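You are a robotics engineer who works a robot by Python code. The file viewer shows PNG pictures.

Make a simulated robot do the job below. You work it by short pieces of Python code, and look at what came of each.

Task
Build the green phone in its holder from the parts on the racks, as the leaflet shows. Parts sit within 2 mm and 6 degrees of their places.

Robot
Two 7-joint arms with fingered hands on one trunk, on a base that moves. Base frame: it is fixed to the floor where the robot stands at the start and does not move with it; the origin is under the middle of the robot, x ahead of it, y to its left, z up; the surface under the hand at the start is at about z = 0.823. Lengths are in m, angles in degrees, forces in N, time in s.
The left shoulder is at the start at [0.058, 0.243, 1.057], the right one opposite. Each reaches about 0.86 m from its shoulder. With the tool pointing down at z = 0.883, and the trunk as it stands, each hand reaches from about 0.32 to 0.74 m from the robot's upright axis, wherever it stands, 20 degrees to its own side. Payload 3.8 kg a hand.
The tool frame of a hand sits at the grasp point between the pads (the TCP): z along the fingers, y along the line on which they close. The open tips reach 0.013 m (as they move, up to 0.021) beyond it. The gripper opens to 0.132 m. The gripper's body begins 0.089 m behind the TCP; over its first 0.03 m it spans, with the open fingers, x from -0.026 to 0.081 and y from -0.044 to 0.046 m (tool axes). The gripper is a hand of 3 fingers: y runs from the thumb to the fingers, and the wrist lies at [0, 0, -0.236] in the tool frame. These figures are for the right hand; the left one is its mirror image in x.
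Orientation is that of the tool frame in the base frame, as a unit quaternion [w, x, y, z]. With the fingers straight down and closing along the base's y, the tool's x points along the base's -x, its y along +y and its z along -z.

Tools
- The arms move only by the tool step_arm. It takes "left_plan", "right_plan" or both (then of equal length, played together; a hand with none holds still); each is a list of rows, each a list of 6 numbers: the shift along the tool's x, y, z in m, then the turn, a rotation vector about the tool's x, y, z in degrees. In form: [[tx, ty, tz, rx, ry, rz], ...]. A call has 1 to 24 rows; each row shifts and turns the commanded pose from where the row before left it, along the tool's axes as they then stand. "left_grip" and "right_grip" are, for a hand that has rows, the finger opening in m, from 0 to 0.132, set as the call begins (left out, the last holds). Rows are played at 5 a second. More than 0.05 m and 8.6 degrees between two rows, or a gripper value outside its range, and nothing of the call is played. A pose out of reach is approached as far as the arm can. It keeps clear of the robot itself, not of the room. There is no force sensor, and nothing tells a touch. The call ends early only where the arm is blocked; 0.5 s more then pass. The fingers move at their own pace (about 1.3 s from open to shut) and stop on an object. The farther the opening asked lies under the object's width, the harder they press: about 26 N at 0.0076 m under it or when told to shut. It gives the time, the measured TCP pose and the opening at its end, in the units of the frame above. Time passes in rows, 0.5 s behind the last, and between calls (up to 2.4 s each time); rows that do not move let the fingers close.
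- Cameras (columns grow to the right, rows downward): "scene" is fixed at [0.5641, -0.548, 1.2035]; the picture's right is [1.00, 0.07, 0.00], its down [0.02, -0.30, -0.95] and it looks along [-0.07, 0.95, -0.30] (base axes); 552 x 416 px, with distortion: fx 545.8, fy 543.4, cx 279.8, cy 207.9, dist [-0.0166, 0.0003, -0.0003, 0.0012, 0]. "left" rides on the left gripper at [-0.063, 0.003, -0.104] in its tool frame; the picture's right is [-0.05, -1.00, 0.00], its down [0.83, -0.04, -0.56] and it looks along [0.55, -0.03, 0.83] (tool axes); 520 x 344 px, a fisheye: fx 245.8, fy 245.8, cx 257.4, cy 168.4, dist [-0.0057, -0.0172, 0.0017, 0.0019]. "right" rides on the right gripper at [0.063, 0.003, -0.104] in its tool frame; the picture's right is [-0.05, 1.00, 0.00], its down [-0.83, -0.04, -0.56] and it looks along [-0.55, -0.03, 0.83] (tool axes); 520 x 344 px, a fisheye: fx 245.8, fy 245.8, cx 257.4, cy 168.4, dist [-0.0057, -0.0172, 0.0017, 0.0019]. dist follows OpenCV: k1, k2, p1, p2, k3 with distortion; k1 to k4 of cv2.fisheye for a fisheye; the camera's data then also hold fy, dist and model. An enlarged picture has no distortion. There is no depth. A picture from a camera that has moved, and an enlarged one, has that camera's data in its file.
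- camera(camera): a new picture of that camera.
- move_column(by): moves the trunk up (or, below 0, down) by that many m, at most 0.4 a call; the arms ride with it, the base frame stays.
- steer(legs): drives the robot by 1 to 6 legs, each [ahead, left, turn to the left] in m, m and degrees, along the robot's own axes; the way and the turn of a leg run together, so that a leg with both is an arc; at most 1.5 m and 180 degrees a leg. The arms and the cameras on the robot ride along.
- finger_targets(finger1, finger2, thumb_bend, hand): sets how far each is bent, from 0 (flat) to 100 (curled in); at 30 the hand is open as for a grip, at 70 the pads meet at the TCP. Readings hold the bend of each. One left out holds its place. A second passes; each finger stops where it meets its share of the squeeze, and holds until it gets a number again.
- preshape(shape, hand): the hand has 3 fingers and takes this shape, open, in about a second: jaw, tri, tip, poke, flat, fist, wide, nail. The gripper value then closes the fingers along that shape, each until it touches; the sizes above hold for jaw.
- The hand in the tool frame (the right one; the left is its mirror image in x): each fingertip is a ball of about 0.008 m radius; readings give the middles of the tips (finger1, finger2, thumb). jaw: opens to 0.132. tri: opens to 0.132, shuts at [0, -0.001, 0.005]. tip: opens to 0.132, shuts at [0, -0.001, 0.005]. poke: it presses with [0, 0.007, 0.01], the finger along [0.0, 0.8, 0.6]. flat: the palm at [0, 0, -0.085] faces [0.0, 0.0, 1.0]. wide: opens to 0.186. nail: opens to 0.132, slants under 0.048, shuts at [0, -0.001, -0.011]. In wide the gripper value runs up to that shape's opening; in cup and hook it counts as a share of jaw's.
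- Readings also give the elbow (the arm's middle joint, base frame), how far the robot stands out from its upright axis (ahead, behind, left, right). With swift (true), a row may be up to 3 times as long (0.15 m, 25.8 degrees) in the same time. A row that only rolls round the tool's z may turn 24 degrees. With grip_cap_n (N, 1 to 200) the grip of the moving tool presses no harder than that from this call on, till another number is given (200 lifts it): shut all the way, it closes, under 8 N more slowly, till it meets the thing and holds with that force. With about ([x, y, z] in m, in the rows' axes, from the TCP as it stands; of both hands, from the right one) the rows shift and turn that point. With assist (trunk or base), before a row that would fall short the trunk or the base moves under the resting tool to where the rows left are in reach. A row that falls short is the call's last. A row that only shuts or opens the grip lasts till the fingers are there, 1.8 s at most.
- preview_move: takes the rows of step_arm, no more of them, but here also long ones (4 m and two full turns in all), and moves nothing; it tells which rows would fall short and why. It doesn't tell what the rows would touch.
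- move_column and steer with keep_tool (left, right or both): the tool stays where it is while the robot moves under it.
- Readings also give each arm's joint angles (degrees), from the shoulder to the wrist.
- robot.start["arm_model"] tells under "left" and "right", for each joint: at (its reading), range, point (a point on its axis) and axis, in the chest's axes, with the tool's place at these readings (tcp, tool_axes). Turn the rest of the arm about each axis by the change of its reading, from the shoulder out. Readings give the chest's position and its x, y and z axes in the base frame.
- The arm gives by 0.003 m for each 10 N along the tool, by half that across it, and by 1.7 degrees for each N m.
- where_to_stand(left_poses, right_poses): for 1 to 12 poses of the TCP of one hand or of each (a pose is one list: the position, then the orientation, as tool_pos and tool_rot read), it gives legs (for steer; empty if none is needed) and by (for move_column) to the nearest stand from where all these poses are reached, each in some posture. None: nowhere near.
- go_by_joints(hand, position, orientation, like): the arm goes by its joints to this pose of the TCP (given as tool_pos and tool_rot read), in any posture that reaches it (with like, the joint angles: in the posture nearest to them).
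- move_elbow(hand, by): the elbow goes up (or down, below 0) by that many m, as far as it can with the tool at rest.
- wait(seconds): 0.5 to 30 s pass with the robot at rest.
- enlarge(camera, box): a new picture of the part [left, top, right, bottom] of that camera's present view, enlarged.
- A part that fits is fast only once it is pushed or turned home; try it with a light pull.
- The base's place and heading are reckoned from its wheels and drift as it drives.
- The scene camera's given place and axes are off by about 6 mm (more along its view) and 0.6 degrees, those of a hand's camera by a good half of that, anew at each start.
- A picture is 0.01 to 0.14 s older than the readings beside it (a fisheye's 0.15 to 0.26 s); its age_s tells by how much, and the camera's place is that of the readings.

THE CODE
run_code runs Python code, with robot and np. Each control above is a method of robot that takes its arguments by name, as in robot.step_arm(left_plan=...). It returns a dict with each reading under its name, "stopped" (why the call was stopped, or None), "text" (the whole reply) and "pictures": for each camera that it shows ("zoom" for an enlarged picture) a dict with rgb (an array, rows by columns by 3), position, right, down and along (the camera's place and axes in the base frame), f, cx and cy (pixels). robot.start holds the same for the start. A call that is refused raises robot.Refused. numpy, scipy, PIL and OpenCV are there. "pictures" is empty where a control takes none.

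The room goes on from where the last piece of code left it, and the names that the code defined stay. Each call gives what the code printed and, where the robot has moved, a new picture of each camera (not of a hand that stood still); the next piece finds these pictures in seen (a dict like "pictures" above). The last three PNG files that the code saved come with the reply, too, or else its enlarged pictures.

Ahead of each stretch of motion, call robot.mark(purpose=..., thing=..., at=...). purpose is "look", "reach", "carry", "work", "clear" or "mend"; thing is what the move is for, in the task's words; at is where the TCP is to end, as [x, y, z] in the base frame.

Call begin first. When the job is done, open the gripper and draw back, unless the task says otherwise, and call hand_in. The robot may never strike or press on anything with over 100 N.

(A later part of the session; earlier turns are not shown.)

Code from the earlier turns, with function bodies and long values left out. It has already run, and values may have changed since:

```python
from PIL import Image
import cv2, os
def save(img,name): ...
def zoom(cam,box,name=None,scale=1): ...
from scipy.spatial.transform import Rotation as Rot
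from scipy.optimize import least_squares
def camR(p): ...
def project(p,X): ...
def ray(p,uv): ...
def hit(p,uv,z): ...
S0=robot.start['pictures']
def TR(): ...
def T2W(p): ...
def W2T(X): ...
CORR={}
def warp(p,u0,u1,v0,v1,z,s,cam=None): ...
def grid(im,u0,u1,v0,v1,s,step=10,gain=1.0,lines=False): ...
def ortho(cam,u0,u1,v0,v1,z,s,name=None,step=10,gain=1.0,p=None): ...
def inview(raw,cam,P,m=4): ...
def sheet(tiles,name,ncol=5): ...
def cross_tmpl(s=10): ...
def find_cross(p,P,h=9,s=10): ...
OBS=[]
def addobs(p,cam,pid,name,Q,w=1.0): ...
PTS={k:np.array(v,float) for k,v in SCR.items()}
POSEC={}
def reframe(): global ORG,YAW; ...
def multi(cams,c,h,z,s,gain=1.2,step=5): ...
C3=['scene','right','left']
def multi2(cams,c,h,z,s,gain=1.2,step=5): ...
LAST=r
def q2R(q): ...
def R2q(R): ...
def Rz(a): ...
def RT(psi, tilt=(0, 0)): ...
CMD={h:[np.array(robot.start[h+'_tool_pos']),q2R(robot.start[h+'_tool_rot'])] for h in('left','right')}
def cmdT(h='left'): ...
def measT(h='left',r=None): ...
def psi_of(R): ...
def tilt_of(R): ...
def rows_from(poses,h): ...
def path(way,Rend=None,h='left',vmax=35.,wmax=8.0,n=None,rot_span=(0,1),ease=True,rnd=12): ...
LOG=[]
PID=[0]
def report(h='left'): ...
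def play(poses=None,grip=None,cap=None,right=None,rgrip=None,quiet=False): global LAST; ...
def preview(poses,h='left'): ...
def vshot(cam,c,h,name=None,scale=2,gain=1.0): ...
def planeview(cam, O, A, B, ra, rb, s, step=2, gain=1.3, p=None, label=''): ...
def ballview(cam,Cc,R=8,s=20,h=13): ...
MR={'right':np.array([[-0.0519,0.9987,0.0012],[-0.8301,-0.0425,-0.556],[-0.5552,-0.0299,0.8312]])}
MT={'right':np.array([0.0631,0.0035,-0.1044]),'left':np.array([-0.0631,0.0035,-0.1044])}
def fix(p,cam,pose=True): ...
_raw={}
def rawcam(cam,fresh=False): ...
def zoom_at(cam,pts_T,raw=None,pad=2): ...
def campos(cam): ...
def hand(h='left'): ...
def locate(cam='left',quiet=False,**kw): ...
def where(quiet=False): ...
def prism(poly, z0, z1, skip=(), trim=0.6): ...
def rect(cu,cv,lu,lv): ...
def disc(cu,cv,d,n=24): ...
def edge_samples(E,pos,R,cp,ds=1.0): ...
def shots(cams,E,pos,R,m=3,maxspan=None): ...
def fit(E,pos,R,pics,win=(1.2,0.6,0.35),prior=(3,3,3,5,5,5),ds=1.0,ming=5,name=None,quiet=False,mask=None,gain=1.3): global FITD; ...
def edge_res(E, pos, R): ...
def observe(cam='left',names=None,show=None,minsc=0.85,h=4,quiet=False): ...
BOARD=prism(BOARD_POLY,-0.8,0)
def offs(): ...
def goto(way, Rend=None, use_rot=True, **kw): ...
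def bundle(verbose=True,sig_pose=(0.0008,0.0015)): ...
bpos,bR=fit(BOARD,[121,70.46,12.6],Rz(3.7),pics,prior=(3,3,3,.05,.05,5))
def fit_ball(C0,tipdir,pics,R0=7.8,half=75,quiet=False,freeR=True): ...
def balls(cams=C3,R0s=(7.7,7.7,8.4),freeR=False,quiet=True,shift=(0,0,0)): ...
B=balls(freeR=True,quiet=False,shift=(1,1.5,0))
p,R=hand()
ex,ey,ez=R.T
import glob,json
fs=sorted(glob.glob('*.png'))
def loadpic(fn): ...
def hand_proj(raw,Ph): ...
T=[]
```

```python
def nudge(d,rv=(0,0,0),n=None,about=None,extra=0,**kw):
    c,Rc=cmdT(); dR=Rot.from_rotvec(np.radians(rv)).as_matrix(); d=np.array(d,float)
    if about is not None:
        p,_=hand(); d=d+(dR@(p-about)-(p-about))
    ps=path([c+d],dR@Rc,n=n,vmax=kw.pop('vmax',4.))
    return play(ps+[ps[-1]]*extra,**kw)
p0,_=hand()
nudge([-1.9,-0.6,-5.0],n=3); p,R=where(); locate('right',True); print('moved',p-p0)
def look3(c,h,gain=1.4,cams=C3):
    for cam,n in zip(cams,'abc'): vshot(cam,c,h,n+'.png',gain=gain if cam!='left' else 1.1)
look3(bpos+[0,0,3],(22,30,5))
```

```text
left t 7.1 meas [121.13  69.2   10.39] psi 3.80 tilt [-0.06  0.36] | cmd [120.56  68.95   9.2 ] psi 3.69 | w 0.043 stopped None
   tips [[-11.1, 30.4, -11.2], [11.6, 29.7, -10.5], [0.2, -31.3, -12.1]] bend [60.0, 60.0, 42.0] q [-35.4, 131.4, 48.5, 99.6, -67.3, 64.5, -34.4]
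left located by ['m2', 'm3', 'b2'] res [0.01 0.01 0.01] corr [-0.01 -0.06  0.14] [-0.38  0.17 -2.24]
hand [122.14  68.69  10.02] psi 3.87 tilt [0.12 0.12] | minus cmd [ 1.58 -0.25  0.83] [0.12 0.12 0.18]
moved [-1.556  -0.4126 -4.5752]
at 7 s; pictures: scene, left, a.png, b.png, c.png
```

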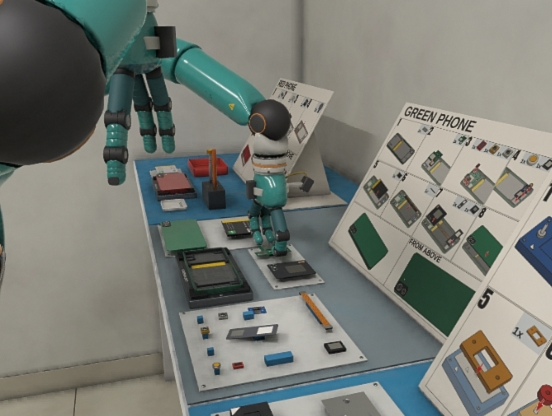

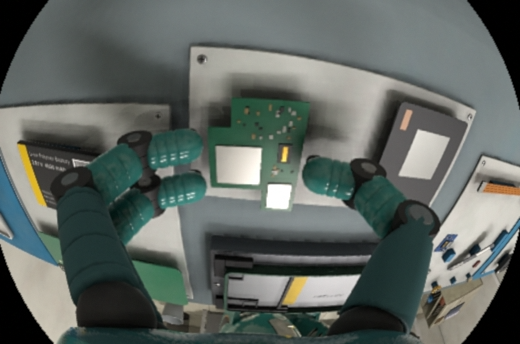

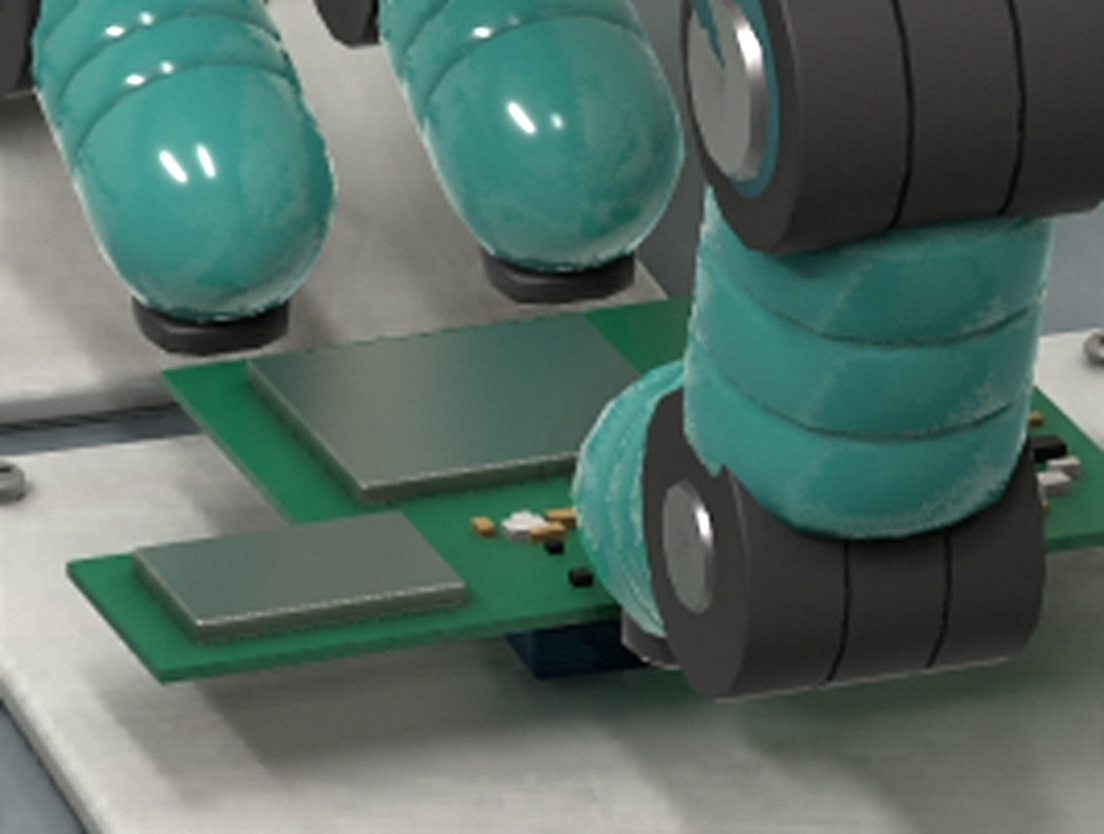

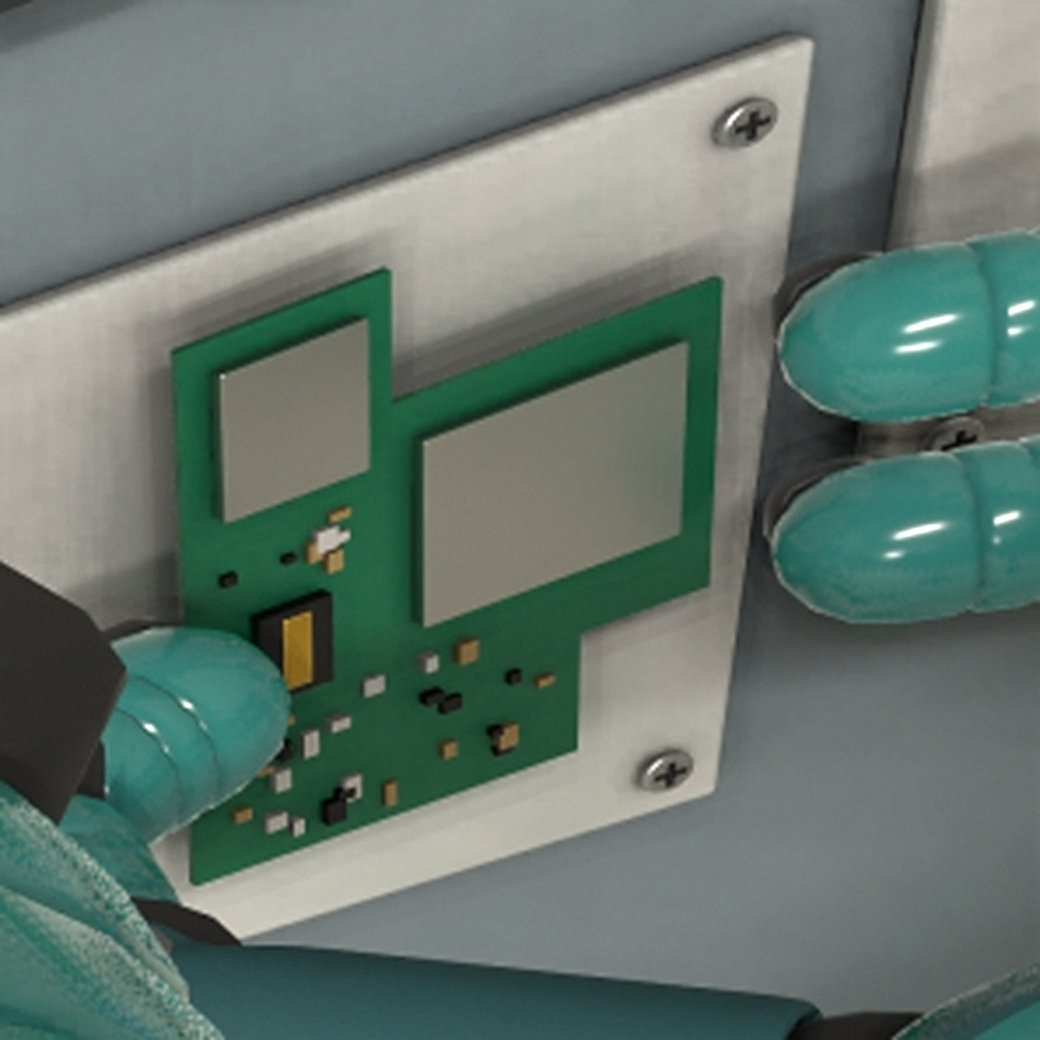

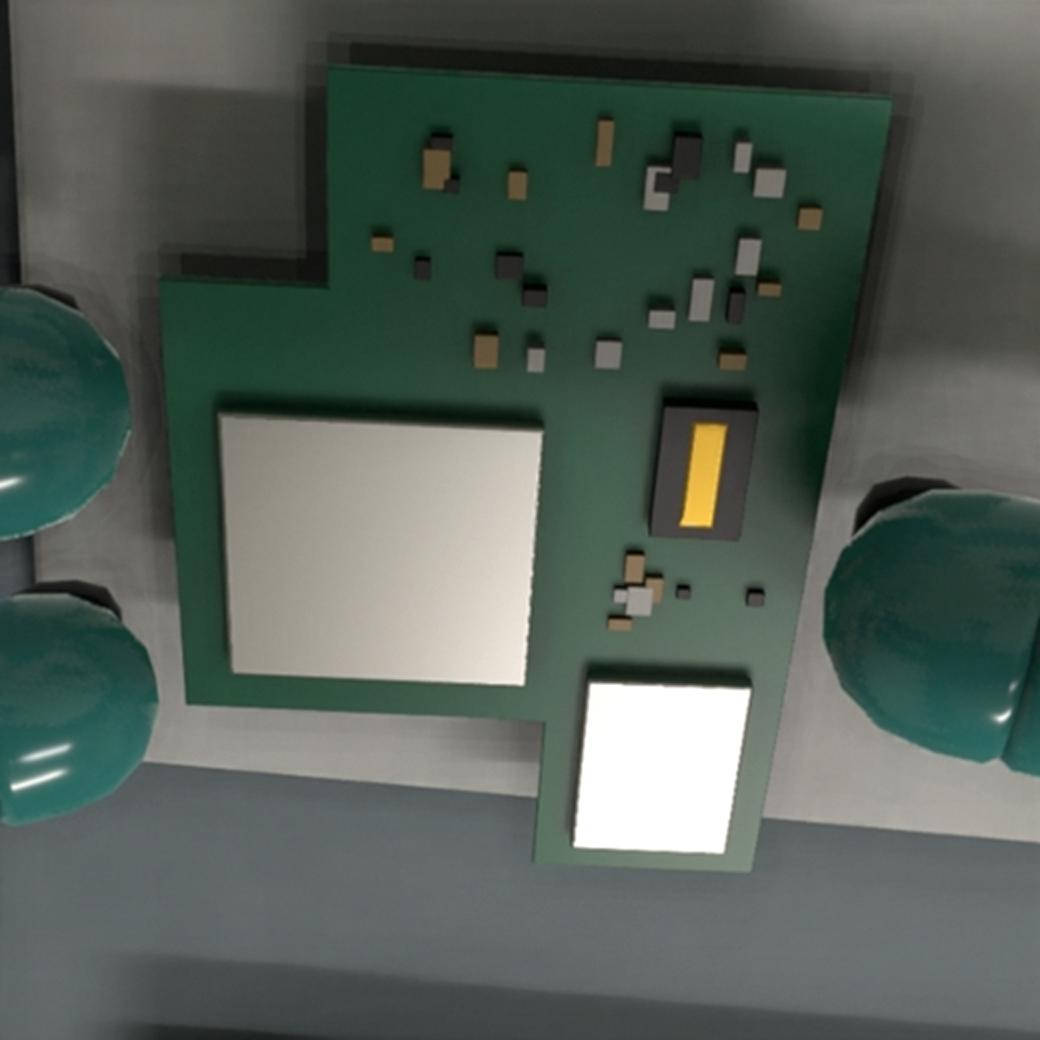

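```python
bu,bv,bz=bR.T
T=[]
for cam in C3: T.append(planeview(cam,bpos+bR@np.array([2,-29,-0.8]),bu,-bv,(-8,8),(-8,8),25,step=2,gain=1.6,label='thumb z=11.76'))
for cam in C3: T.append(planeview(cam,bpos+bR@np.array([-11,28,-0.8]),bu,-bv,(-8,8),(-8,8),25,step=2,gain=1.6,label='f2 z=11.76'))
for cam in C3: T.append(planeview(cam,bpos+bR@np.array([12,28,-0.8]),bu,-bv,(-8,8),(-8,8),25,step=2,gain=1.6,label='f1 z=11.76'))
sheet(T,'a.png',3); print(campos('left'))
```

```text
[185.0804  76.2266 114.3073]
at 7 s; pictures: a.png
```

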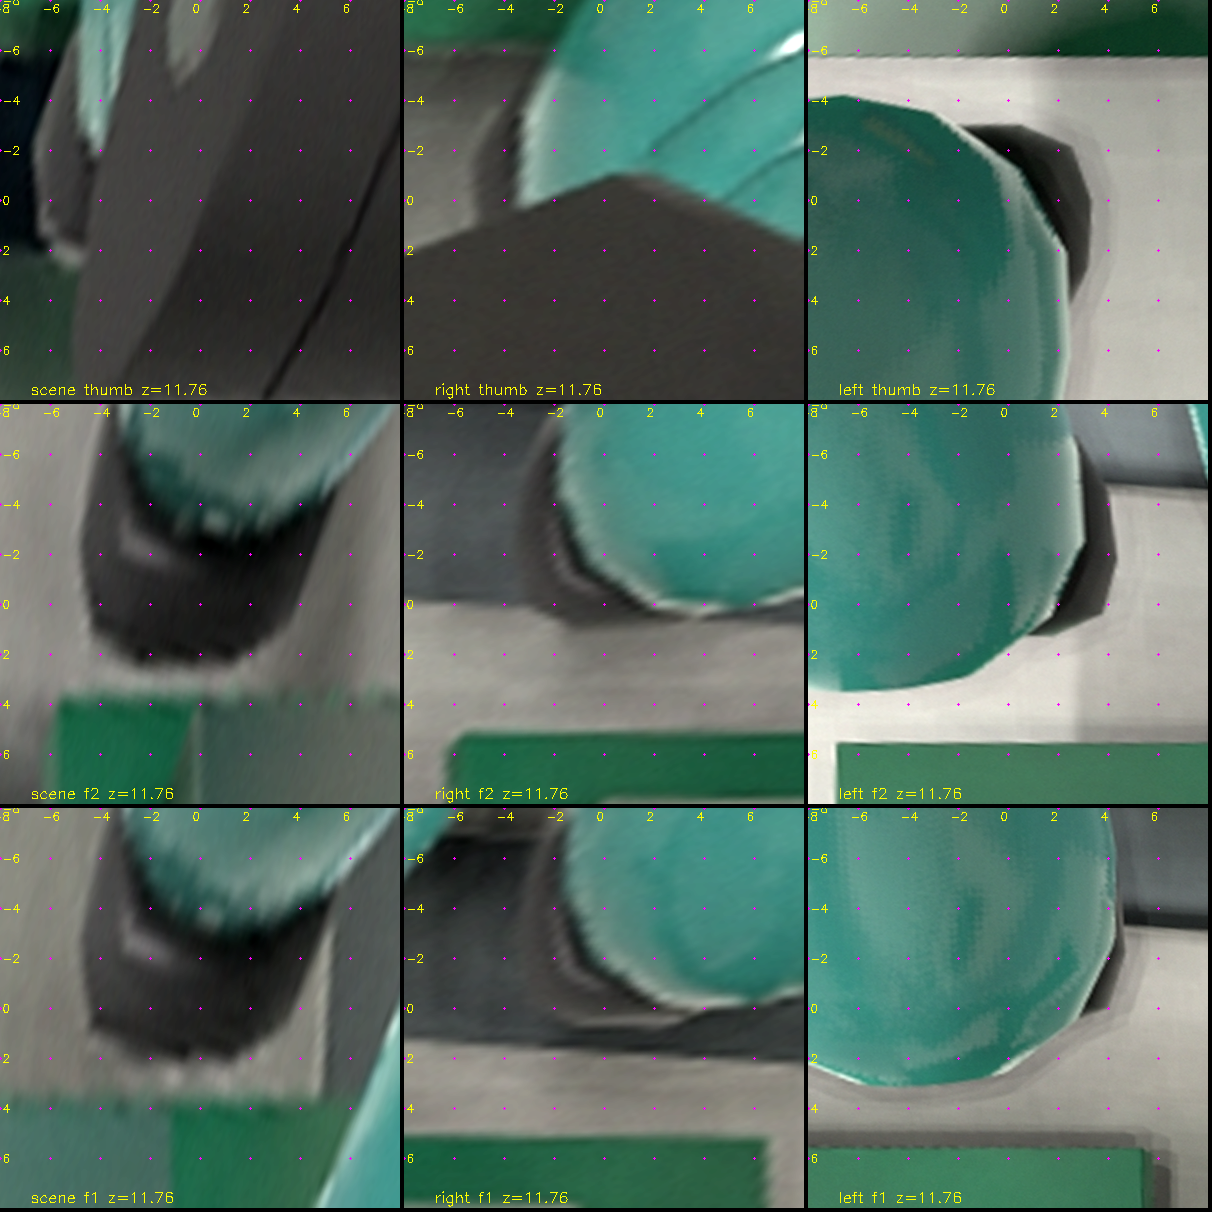

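```python
def wait(s=0.5):
    global LAST
    LAST=robot.wait(seconds=s); PID[0]+=1; report()
p0,_=hand(); wait(); p,R=where(); locate('right'); print(p-p0)
T=[]
for cam in C3: T.append(planeview(cam,bpos+bR@np.array([2,-29,-0.8]),bu,-bv,(-8,8),(-8,8),25,step=2,gain=1.6,label='thumb z=11.76'))
for cam in C3: T.append(planeview(cam,bpos+bR@np.array([-11,28,-0.8]),bu,-bv,(-8,8),(-8,8),25,step=2,gain=1.6,label='f2 z=11.76'))
for cam in C3: T.append(planeview(cam,bpos+bR@np.array([12,28,-0.8]),bu,-bv,(-8,8),(-8,8),25,step=2,gain=1.6,label='f1 z=11.76'))
sheet(T,'a.png',3); B=balls(freeR=True)
```

```text
left t 7.6 meas [121.07  69.33  10.39] psi 3.80 tilt [-0.06  0.36] | cmd [120.56  68.95   9.2 ] psi 3.69 | w 0.043 stopped None
   tips [[-11.1, 30.4, -11.2], [11.6, 29.7, -10.5], [0.2, -31.3, -12.1]] bend [60.0, 60.0, 42.0] q [-35.4, 131.4, 48.5, 99.6, -67.3, 64.5, -34.4]
left located by ['s4', 'm3', 'b2', 'h2'] res [0.   0.01 0.01 0.01] corr [ 0.01 -0.02  0.15] [-0.47 -0.03 -0.91]
hand [121.45  68.93   8.84] psi 3.85 tilt [0.15 0.15] | minus cmd [ 0.89 -0.02 -0.35] [0.15 0.15 0.16]
right located by ['s1', 's2', 's3', 's4', 'm1', 'm3', 'm4', 'b1', 'b3', 'h1'] res [0.   0.01 0.   0.02 0.02 0.01 0.01 0.01 0.01 0.  ] corr [-0.    0.    0.01] [ 0.1  -0.15 -0.06]
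[-0.6946  0.2332 -1.1811]
f1 table [130.54 101.98  20.22] hand [-11.26  32.39 -11.31] R 7.62 read [-11.1  30.4 -11.2]
f2 table [107.64  99.86  20.33] hand [ 11.73  31.82 -11.37] R 7.44 read [ 11.6  29.7 -10.5]
th table [122.82  40.2   21.61] hand [  0.59 -28.72 -12.85] R 8.09 read [  0.2 -31.3 -12.1]
at 8 s; pictures: scene, a.png
```

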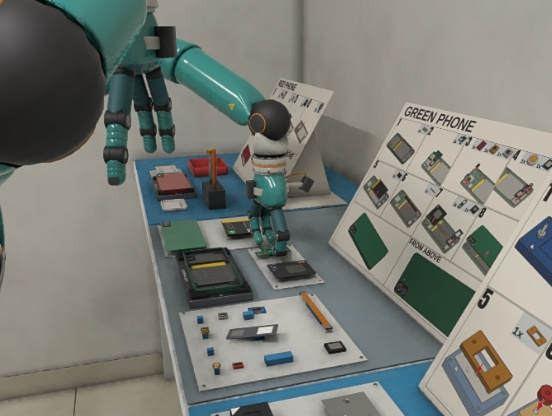

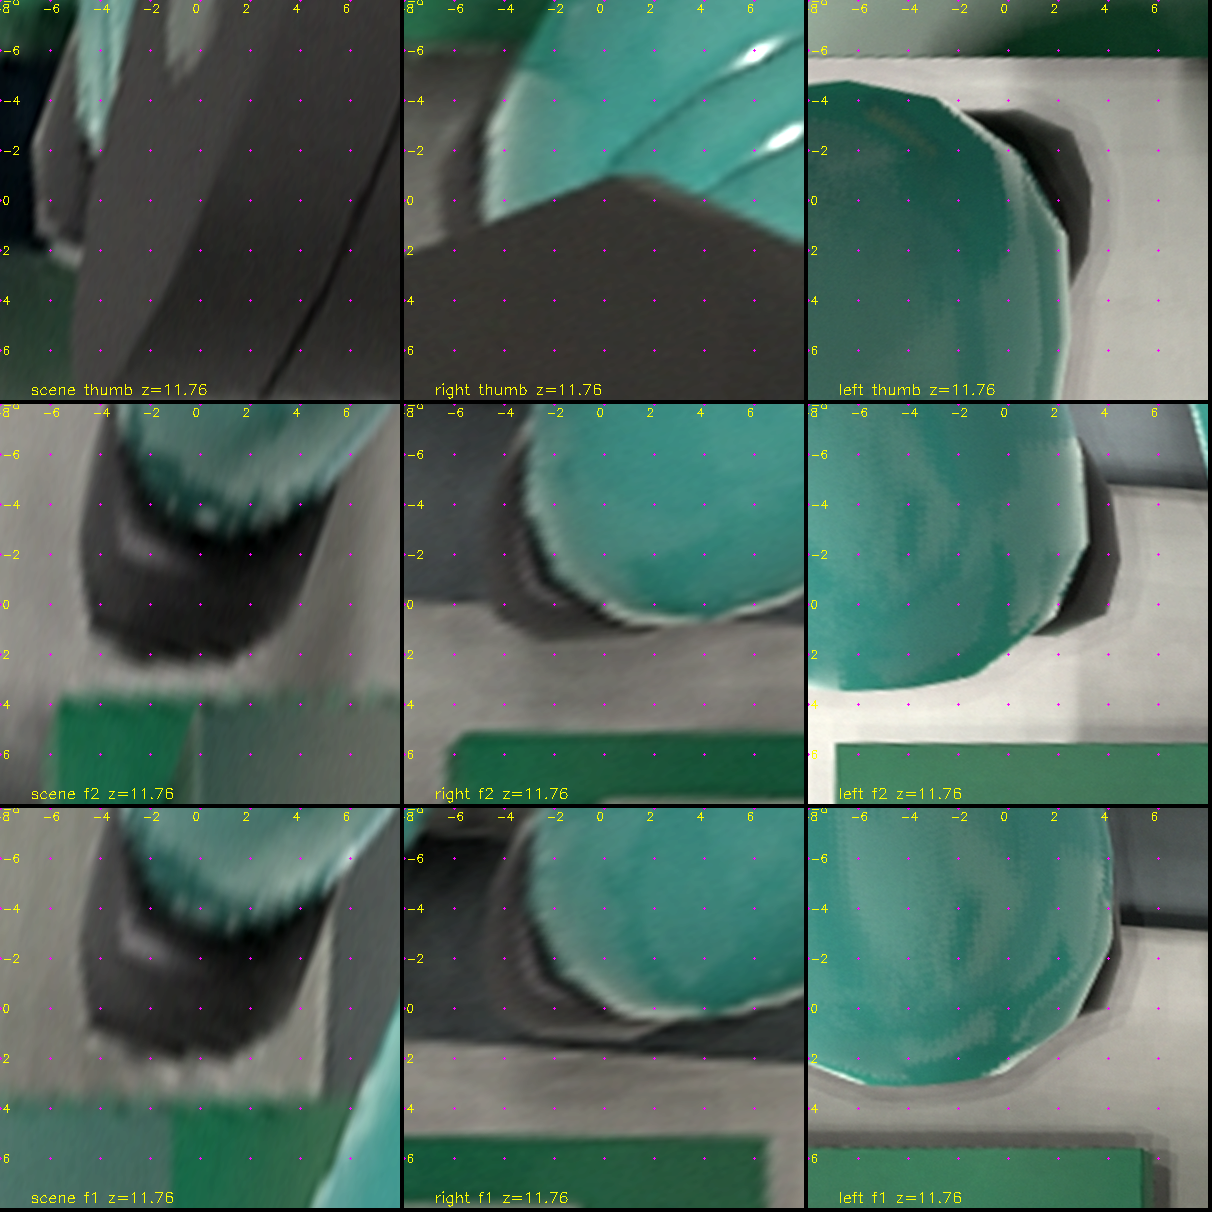

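```python
nudge([0.07,-1.1,0],n=1,extra=6,grip=0,cap=4); p,R=where(); locate('right',True)
pics=shots(C3,BOARD,bpos,bR); b2,R2=fit(BOARD,bpos,bR,pics)
look3(bpos+[0,0,3],(22,30,5))
```

```text
left t 9.1 meas [121.4   67.39  10.39] psi 3.80 tilt [-0.06  0.36] | cmd [120.63  67.85   9.2 ] psi 3.69 | w 0.0391 stopped None
   tips [[-11.9, 27.9, -11.7], [11.8, 27.9, -11.2], [0.5, -27.7, -11.1]] bend [62.0, 62.0, 46.0] q [-35.5, 131.7, 48.5, 99.4, -67.1, 64.5, -34.4]
left located by ['s4', 'm2', 'm3', 'b2', 'h2'] res [0.01 0.01 0.   0.01 0.01] corr [-0.01 -0.04  0.12] [-0.26 -0.3   0.35]
hand [122.1   67.73   9.15] psi 3.85 tilt [0.17 0.17] | minus cmd [ 1.47 -0.11 -0.04] [0.17 0.16 0.16]
fit [120.72  70.53  12.76] yaw 3.87 tilt [-1.12 -0.12] [('scene', 148, 128), ('right', 185, 162), ('left', 185, 152)]
at 9 s; pictures: scene, left, a.png, b.png, c.png
```

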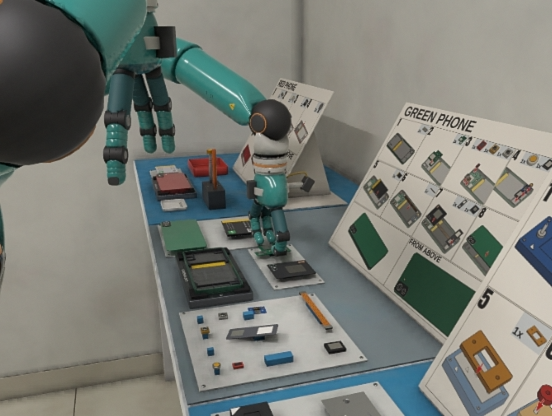

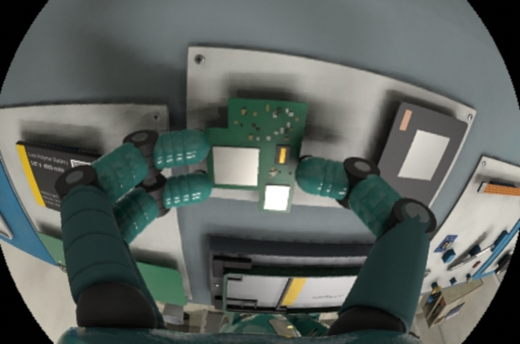

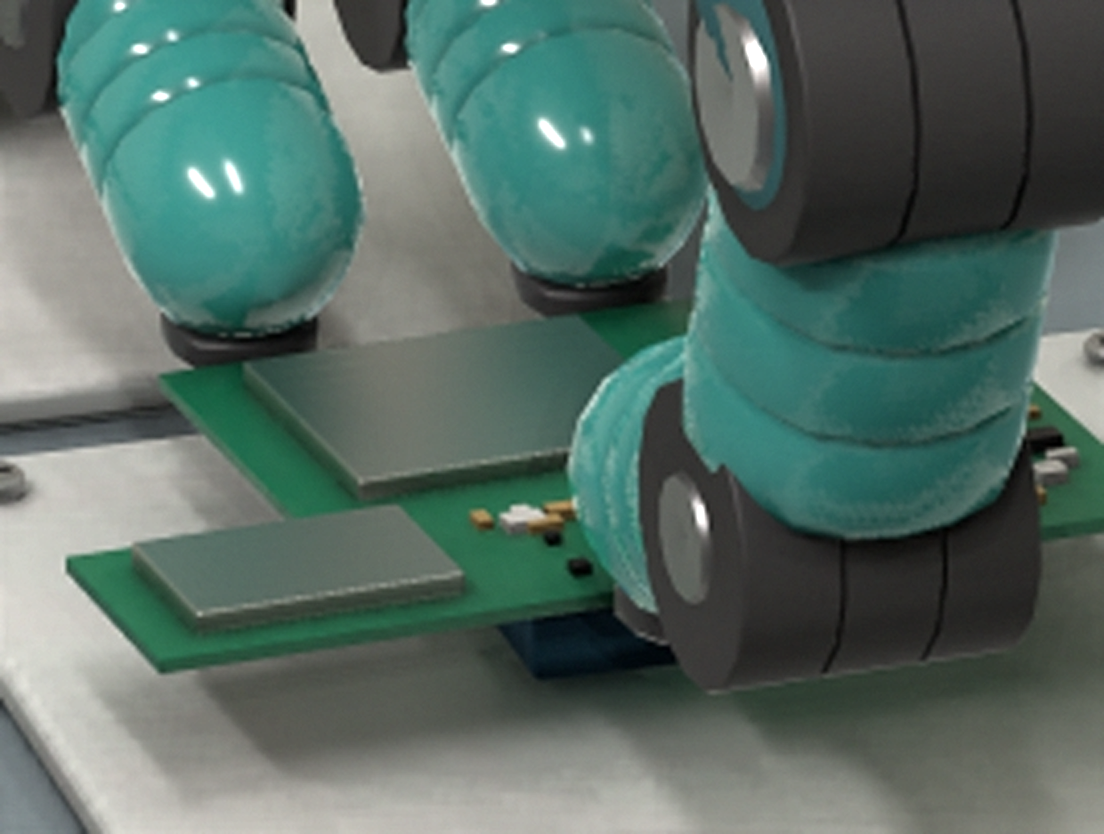

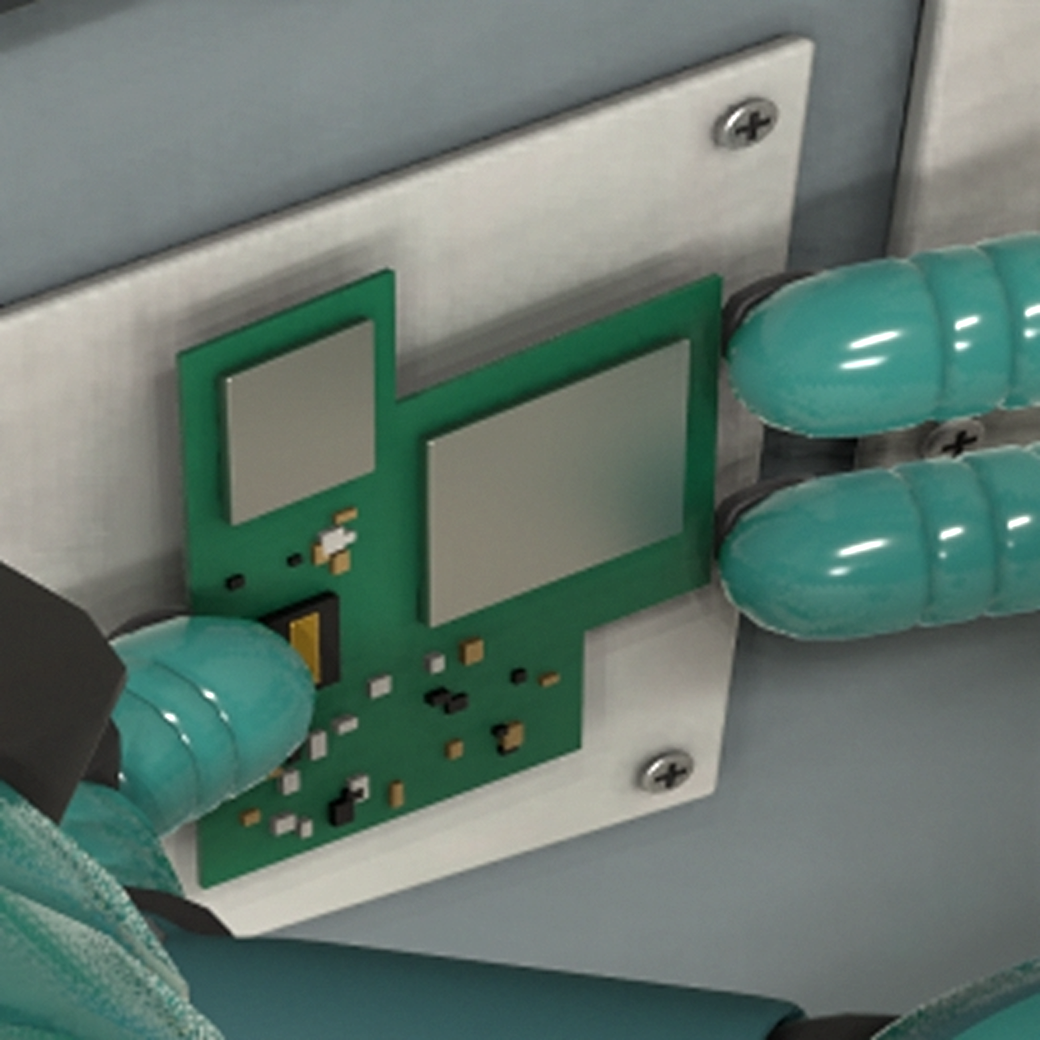

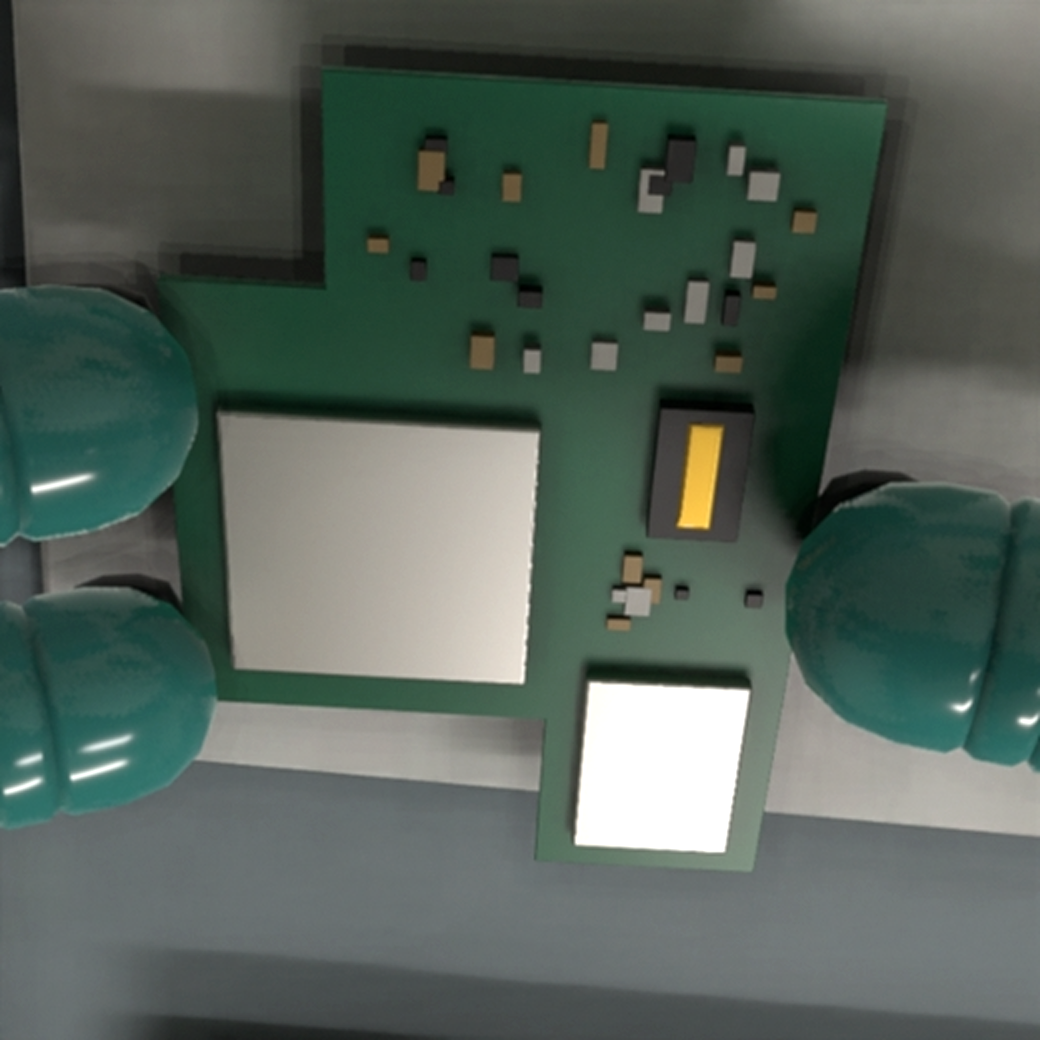

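```python
def seg(a,b,z,n=None,vis=None):
    a,b=np.array(a,float),np.array(b,float); t=(b-a)/np.linalg.norm(b-a)
    n=np.array([t[1],-t[0],0]) if n is None else np.r_[np.array(n,float),0]
    if vis=='facing': return dict(a=a,b=b,n=n,z0=z,z1=z,only=1)
    return dict(a=a,b=b,n=n,z0=z,z1=z)
def edge_samples(E,pos,R,cp,ds=1.0):
    A=[];Tn=[];I=[]
    for i,e in enumerate(E):
        L=np.linalg.norm(e['b']-e['a']); mid=np.r_[(e['a']+e['b'])/2,e['z1']]
        facing=(R@e['n'])@(cp-(pos+R@mid))>0
        if e.get('only')==1 and not facing: continue
        if e.get('only')==-1 and facing: continue
        z=e['z0'] if facing else e['z1']
        n=max(1,int(L/ds))
        for t in (np.arange(n)+.5)/n:
            A.append(np.r_[e['a']+(e['b']-e['a'])*t,z]); Tn.append([-e['n'][1],e['n'][0],0]); I.append(i)
    return np.array(A),np.array(Tn),np.array(I)
FE=[seg((36.5,-55),(36.5,55),23.35,(1,0)),seg((34.85,-55),(34.85,55),23.35,(1,0)),seg((-34.85,-55),(-34.85,55),23.35,(1,0)),
    seg((-28,81),(28,81),23.35,(0,1)),seg((-28,-79.3),(28,-79.3),23.35,(0,1)),
    seg((32.6,36),(32.6,76),21.5,(1,0)),seg((32.6,36),(32.6,64),16.2,(1,0)),seg((-32.6,24),(-32.6,76),21.5,(1,0)),
    seg((-30,78.35),(30,78.35),21.5,(0,1)),seg((-14,78.35),(14,78.35),16.2,(0,1)),
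    seg((-27,32.15),(27,32.15),19.4,(0,1)),seg((-27,29.45),(27,29.45),19.4,(0,1)),
    seg((-27,-55.0),(27,-55.0),19.4,(0,1)),seg((-27,-57.3),(27,-57.3),19.4,(0,1)),seg((-27,-57.3),(-9,-57.3),16.2,(0,1)),
    seg((32.6,-76),(32.6,-48),21.5,(1,0)),seg((-32.6,-76),(-32.6,-48),21.5,(1,0)),
    seg((-26,28.1),(26,28.1),16.25,(0,1)),seg((-26,17.0),(26,17.0),16.25,(0,1))]
fp=shots(['scene','right'],FE,np.zeros(3),np.eye(3),maxspan=60)
fpos,fR=fit(FE,np.zeros(3),np.eye(3),fp,win=(0.5,0.35),prior=(.001,.001,.001,.001,.001,.001),quiet=True,ming=3); edge_res(FE,fpos,fR)
```

```text
0 [ 36.5 -55. ] [36.5 55. ] {'scene': (-0.09, 110), 'right': (-0.04, 110)}
1 [ 34.8 -55. ] [34.8 55. ] {'scene': (-0.12, 110), 'right': (-0.2, 110)}
2 [-34.8 -55. ] [-34.8  55. ] {'scene': (-0.0, 110), 'right': (-0.08, 110)}
3 [-28.  81.] [28. 81.] {'scene': (-0.36, 53), 'right': (-0.09, 56)}
4 [-28.  -79.3] [ 28.  -79.3] {'scene': (0.33, 56), 'right': (0.23, 23)}
5 [32.6 36. ] [32.6 76. ] {'scene': (-0.11, 40), 'right': (-0.07, 40)}
6 [32.6 36. ] [32.6 64. ] {'scene': (-0.11, 28), 'right': (-0.07, 28)}
7 [-32.6  24. ] [-32.6  76. ] {'scene': (0.02, 52), 'right': (0.08, 52)}
8 [-30.   78.4] [30.  78.4] {'scene': (-0.19, 53), 'right': (-0.23, 47)}
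9 [-14.   78.4] [14.  78.4] {'scene': (-0.13, 28), 'right': (-0.19, 28)}
10 [-27.   32.2] [27.  32.2] {'scene': (0.29, 54), 'right': (-0.05, 54)}
11 [-27.   29.4] [27.  29.4] {'scene': (0.08, 54), 'right': (-0.1, 54)}
12 [-27. -55.] [ 27. -55.] {'scene': (0.12, 54), 'right': (-0.01, 52)}
13 [-27.  -57.3] [ 27.  -57.3] {'scene': (0.08, 54), 'right': (-0.2, 52)}
14 [-27.  -57.3] [ -9.  -57.3] {'scene': (0.06, 18), 'right': (-0.21, 18)}
15 [ 32.6 -76. ] [ 32.6 -48. ] {'scene': (0.05, 28), 'right': (0.06, 28)}
16 [-32.6 -76. ] [-32.6 -48. ] {'scene': (0.24, 27), 'right': (0.16, 28)}
17 [-26.   28.1] [26.  28.1] {'scene': (0.12, 52), 'right': (-0.12, 52)}
18 [-26.  17.] [26. 17.] {'scene': (-0.01, 52), 'right': (-0.08, 52)}
at 9 s; pictures: 471_zoom.png, 472_zoom.png, 473_zoom.png
```

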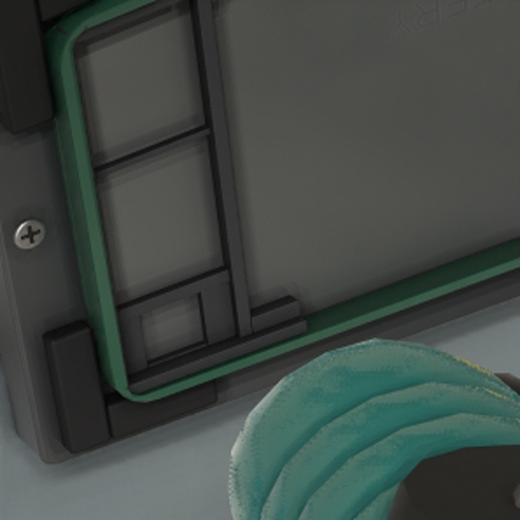

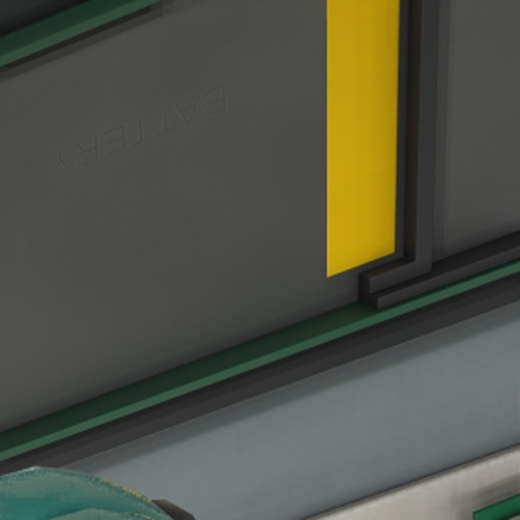

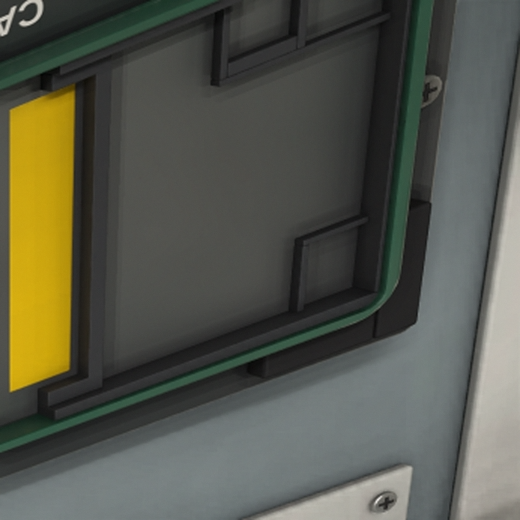

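```python
def Rpart(yaw,tilt=(0,0)): return Rot.from_rotvec(np.radians([tilt[0],tilt[1],0])).as_matrix()@Rz(yaw)
def hand_for(part_now,part_goal,hnd=None):
    p,R=hnd or hand(); dR=part_goal[1]@part_now[1].T
    return part_goal[0]+dR@(p-part_now[0]),dR@R
def settle(ps,k=2): return ps+[ps[-1]]*k
def lift_rows(dz,step=8):
    c,Rc=cmdT(); zs=[]; z=0; s=step/2
    while z<dz-1e-6: z=min(dz,z+s); s=step; zs.append(z)
    return [(c+[0,0,z],Rc) for z in zs]
def chain(first,way,Rend=None,use_rot=True,**kw):
    # continue a row list with a further path (true poses)
    d,dR=offs(); keep=[x.copy() for x in CMD['left']]
    if not use_rot: dR=np.eye(3)
    CMD['left']=[T2W(first[-1][0]),TR()@first[-1][1]]
    try: nxt=path([np.array(w,float)-d for w in way],None if Rend is None else dR.T@Rend,**kw)
    finally: CMD['left']=keep
    return first+nxt
goalB=(np.array([0,55.47,23.15]),Rpart(0.07,(4.3,0)))
hp,hR=hand_for((b2,R2),goalB); print(hp,psi_of(hR),tilt_of(hR))
p,R=hand()
robot.mark(purpose='carry',thing='main board',at=T2W(hp).round(4).tolist())
ps=settle(chain(lift_rows(12),[p+[0,0,28],hp+[0,0,16],hp+[0,0,4]],hR,vmax=24)); print(len(ps))
inhandB=(R.T@(b2-p),R.T@R2)
play(ps); p,R=where(); locate('right',True)
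b3,R3=p+R@inhandB[0],R@inhandB[1]
pics=shots(C3,BOARD,b3,R3); b3,R3=fit(BOARD,b3,R3,pics,name='a.png'); print('in hand before',inhandB[0],'now',R.T@(b3-p))
```

```text
[ 1.1886 52.946  19.2827] 0.046992052348870064 [5.6074 0.1958]
12
left t 11.6 meas [-1.1  52.94 25.29] psi 0.18 tilt [5.42 0.3 ] | cmd [-0.28 53.06 23.32] psi -0.09 | w 0.0389 stopped None
   tips [[-11.9, 27.9, -11.7], [11.8, 27.9, -11.2], [0.5, -27.7, -11.1]] bend [62.0, 62.0, 46.0] q [-22.8, 126.0, 46.7, 127.1, -75.3, 71.5, -12.9]
left located by ['s1'] res [0.] corr [-0.02  0.06  0.  ] [-0.46 -0.22  0.52]
hand [-0.09 52.22 22.44] psi 0.08 tilt [5.48 0.24] | minus cmd [ 0.2  -0.84 -0.89] [0.04 0.21 0.2 ]
fit [-1.35 54.84 27.01] yaw 0.19 tilt [ 4.07 -0.26] [('scene', 157, 118), ('right', 115, 62), ('left', 151, 117)]
in hand before [ 1.1985  2.8908 -3.5981] now [ 1.2766  3.0411 -4.2928]
at 12 s; pictures: scene, left, a.png
```

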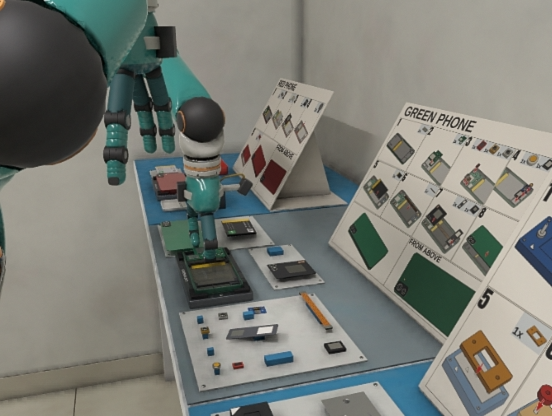

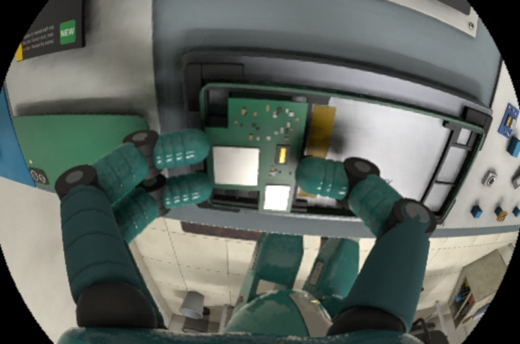

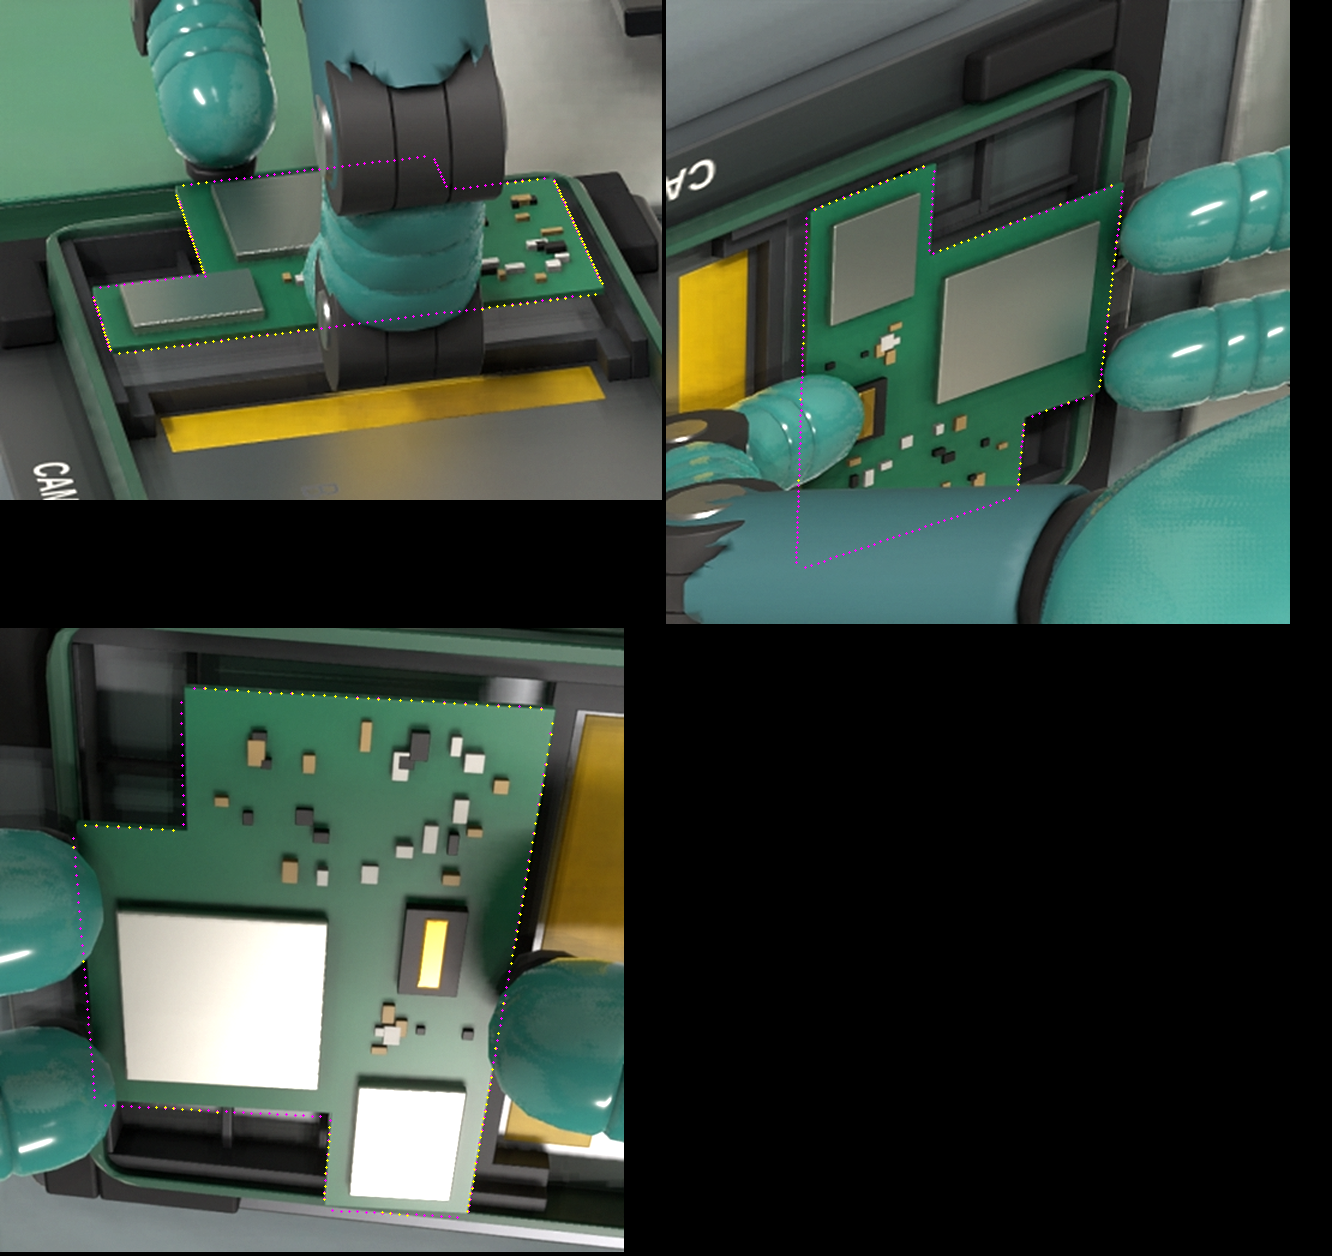

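```python
FPOSE=[np.array([0.04,0,0]),Rz(0.07)]
def S(a,b,z,n,only=None,tag=''):
    e=seg(a,b,z,n); e['only']=only; e['tag']=tag; return e
FE=[]
for sg in(1,-1):
    FE+=[S((sg*36.42,-73),(sg*36.42,73),23.3,(sg,0),-1,'rim'),S((sg*34.8,-73),(sg*34.8,73),23.3,(-sg,0),-1,'rim'),
         S((-28,sg*80.85),(28,sg*80.85),23.3,(0,sg),-1,'rim'),S((-28,sg*79.15),(28,sg*79.15),23.3,(0,-sg),-1,'rim'),
         S((sg*32.55,24),(sg*32.55,76),21.5,(-sg,0),None,'ledge'),S((sg*32.55,-76),(sg*32.55,-48),21.5,(-sg,0),None,'ledge'),
         S((-30,sg*78.13),(30,sg*78.13),21.5,(0,-sg),1,'ledge'),
         S((sg*28.1,18),(sg*28.1,27),16.33,(sg,0),None,'stripe')]
FE+=[S((-27,31.97),(27,31.97),19.53,(0,1),None,'rib'),S((-27,29.28),(27,29.28),19.53,(0,-1),None,'rib'),
     S((-27,-55.04),(27,-55.04),19.53,(0,1),None,'rib'),S((-27,-57.56),(27,-57.56),19.53,(0,-1),None,'rib'),
     S((-27,-55.04),(27,-55.04),16.27,(0,1),1,'floor'),S((-27,16.9),(27,16.9),16.33,(0,-1),None,'stripe')]
def cam_edges(cam,E,pos,R,span=70):
    raw=rawcam(cam); out=[]
    P=np.array([np.r_[e[k],e['z1']] for e in E for k in 'ab']); lo,hi=P.min(0)-2,P.max(0)+2
    nu,nv=int(np.ceil((hi[0]-lo[0])/span)),int(np.ceil((hi[1]-lo[1])/span))
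    for i in range(nu):
        for j in range(nv):
            us=lo[0]+(hi[0]-lo[0])*np.array([i,i+1])/nu; vs=lo[1]+(hi[1]-lo[1])*np.array([j,j+1])/nv
            try: p=zoom_at(cam,[pos+R@np.array([u,v,z]) for u in us for v in vs for z in(lo[2]+1,hi[2]-1)])
            except Exception: continue
            if p['f']>300: p['lim']=(us,vs); out.append(p)
    return out
def locate_frame(cam='left',E=None,name=None,quiet=False,wins=(1.6,0.8,0.4,0.3),pose=None):
    E=E or FE; locate(cam,True); P0,R0=pose or FPOSE
    pics=cam_edges(cam,E,P0,R0,span=45 if cam=='left' else 85)
    ob=[o for o in OBS if o['cam']==cam and o['pid']==PID[0]]; key=(cam,PID[0]); x=POSEC.get(key,np.zeros(6)).copy()
    for w in wins:
        POSEC[key]=x
        fit(E,P0,R0,pics,win=(w,),prior=(1e-4,)*6,quiet=True,ming=4,ds=1.5); D=FITD[0]
        def f(y,split=False):
            POSEC[key]=y; r=[np.sum((project(fix(p,cam),T2W(P0+A@R0.T))-U)*n,1)/ppm for q,A,U,n,ppm,I,p in D if len(A)]
            if split: return np.concatenate(r)
            e=[np.cross(Rot.from_rotvec(CORR[cam][0]+y[:3]).apply(o['R']@(T2W(PTS[o['name']])-o['pos'])-CORR[cam][1]-y[3:]),o['d'])*1000/0.04 for o in ob]
            return np.r_[np.concatenate(r)/0.1,np.ravel(e),y[:3]/0.0025,y[3:]/0.0012]
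        k=6+3*len(ob)
        def rho(z):
            out=np.vstack([np.log1p(z),1/(1+z),-1/(1+z)**2]); out[0,-k:]=z[-k:]; out[1,-k:]=1; out[2,-k:]=0; return out
        x=least_squares(f,x,x_scale=1e-3,loss=rho,f_scale=max(1.,w/0.4)).x
    r=f(x,True); POSEC[key]=x
    if name: fit(E,P0,R0,pics,win=(0.3,),prior=(1e-4,)*6,quiet=True,ming=4,ds=1.5,name=name)
    if not quiet: print(cam,'frame edges',len(r),int((np.abs(r)<0.12).sum()),'screws',[o['name'] for o in ob],'corr',np.degrees(x[:3]).round(2),(x[3:]*1000).round(2))
locate_frame(name='a.png'); edge_res(FE,*FPOSE); p,R=hand(); print(p,psi_of(R),tilt_of(R))
b3,R3=fit(BOARD,b3,R3,pics); print('in hand',R.T@(b3-p))
for pc in pics: fit(BOARD,b3,R3,[pc],prior=(3,3,.01,.05,.05,5))
```

```text
left frame edges 449 334 screws ['s1'] corr [-0.11  0.13  0.1 ] [-0.69  0.17 -0.1 ]
1 [ 34.8 -73. ] [34.8 73. ] {'left': (-0.03, 79)}
2 [-28.   80.8] [28.  80.8] {'left': (-0.01, 24)}
4 [32.6 24. ] [32.6 76. ] {'left': (0.06, 33)}
5 [ 32.6 -76. ] [ 32.6 -48. ] {'left': (0.07, 18)}
6 [-30.   78.1] [30.  78.1] {'left': (0.07, 19)}
7 [28.1 18. ] [28.1 27. ] {'left': (-0.1, 6)}
8 [-36.4 -73. ] [-36.4  73. ] {'left': (-0.0, 63)}
10 [-28.  -80.8] [ 28.  -80.8] {'left': (-0.03, 37)}
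12 [-32.6  24. ] [-32.6  76. ] {'left': (-0.37, 12)}
13 [-32.6 -76. ] [-32.6 -48. ] {'left': (-0.25, 3)}
14 [-30.  -78.1] [ 30.  -78.1] {'left': (-0.24, 36)}
15 [-28.1  18. ] [-28.1  27. ] {'left': (-0.12, 6)}
16 [-27.  32.] [27. 32.] {'left': (0.09, 6)}
17 [-27.   29.3] [27.  29.3] {'left': (0.02, 25)}
19 [-27.  -57.6] [ 27.  -57.6] {'left': (-0.03, 35)}
20 [-27. -55.] [ 27. -55.] {'left': (0.1, 22)}
21 [-27.   16.9] [27.  16.9] {'left': (-0.0, 22)}
[ 0.0804 52.5688 23.111 ] 0.11810428850994598 [5.5923 0.1596]
fit [-1.36 55.15 27.04] yaw 0.09 tilt [ 2.87 -0.38] [('scene', 156, 120), ('right', 142, 111), ('left', 170, 138)]
in hand [ 1.4438  2.9517 -3.651 ]
fit [-1.34 55.34 27.04] yaw 0.03 tilt [ 2.75 -0.34] [('scene', 156, 134)]
fit [-1.4  55.12 27.04] yaw 0.10 tilt [ 2.95 -0.37] [('right', 142, 113)]
fit [-1.28 55.15 27.03] yaw 0.05 tilt [ 2.86 -0.33] [('left', 169, 132)]
at 12 s; pictures: a.png
```

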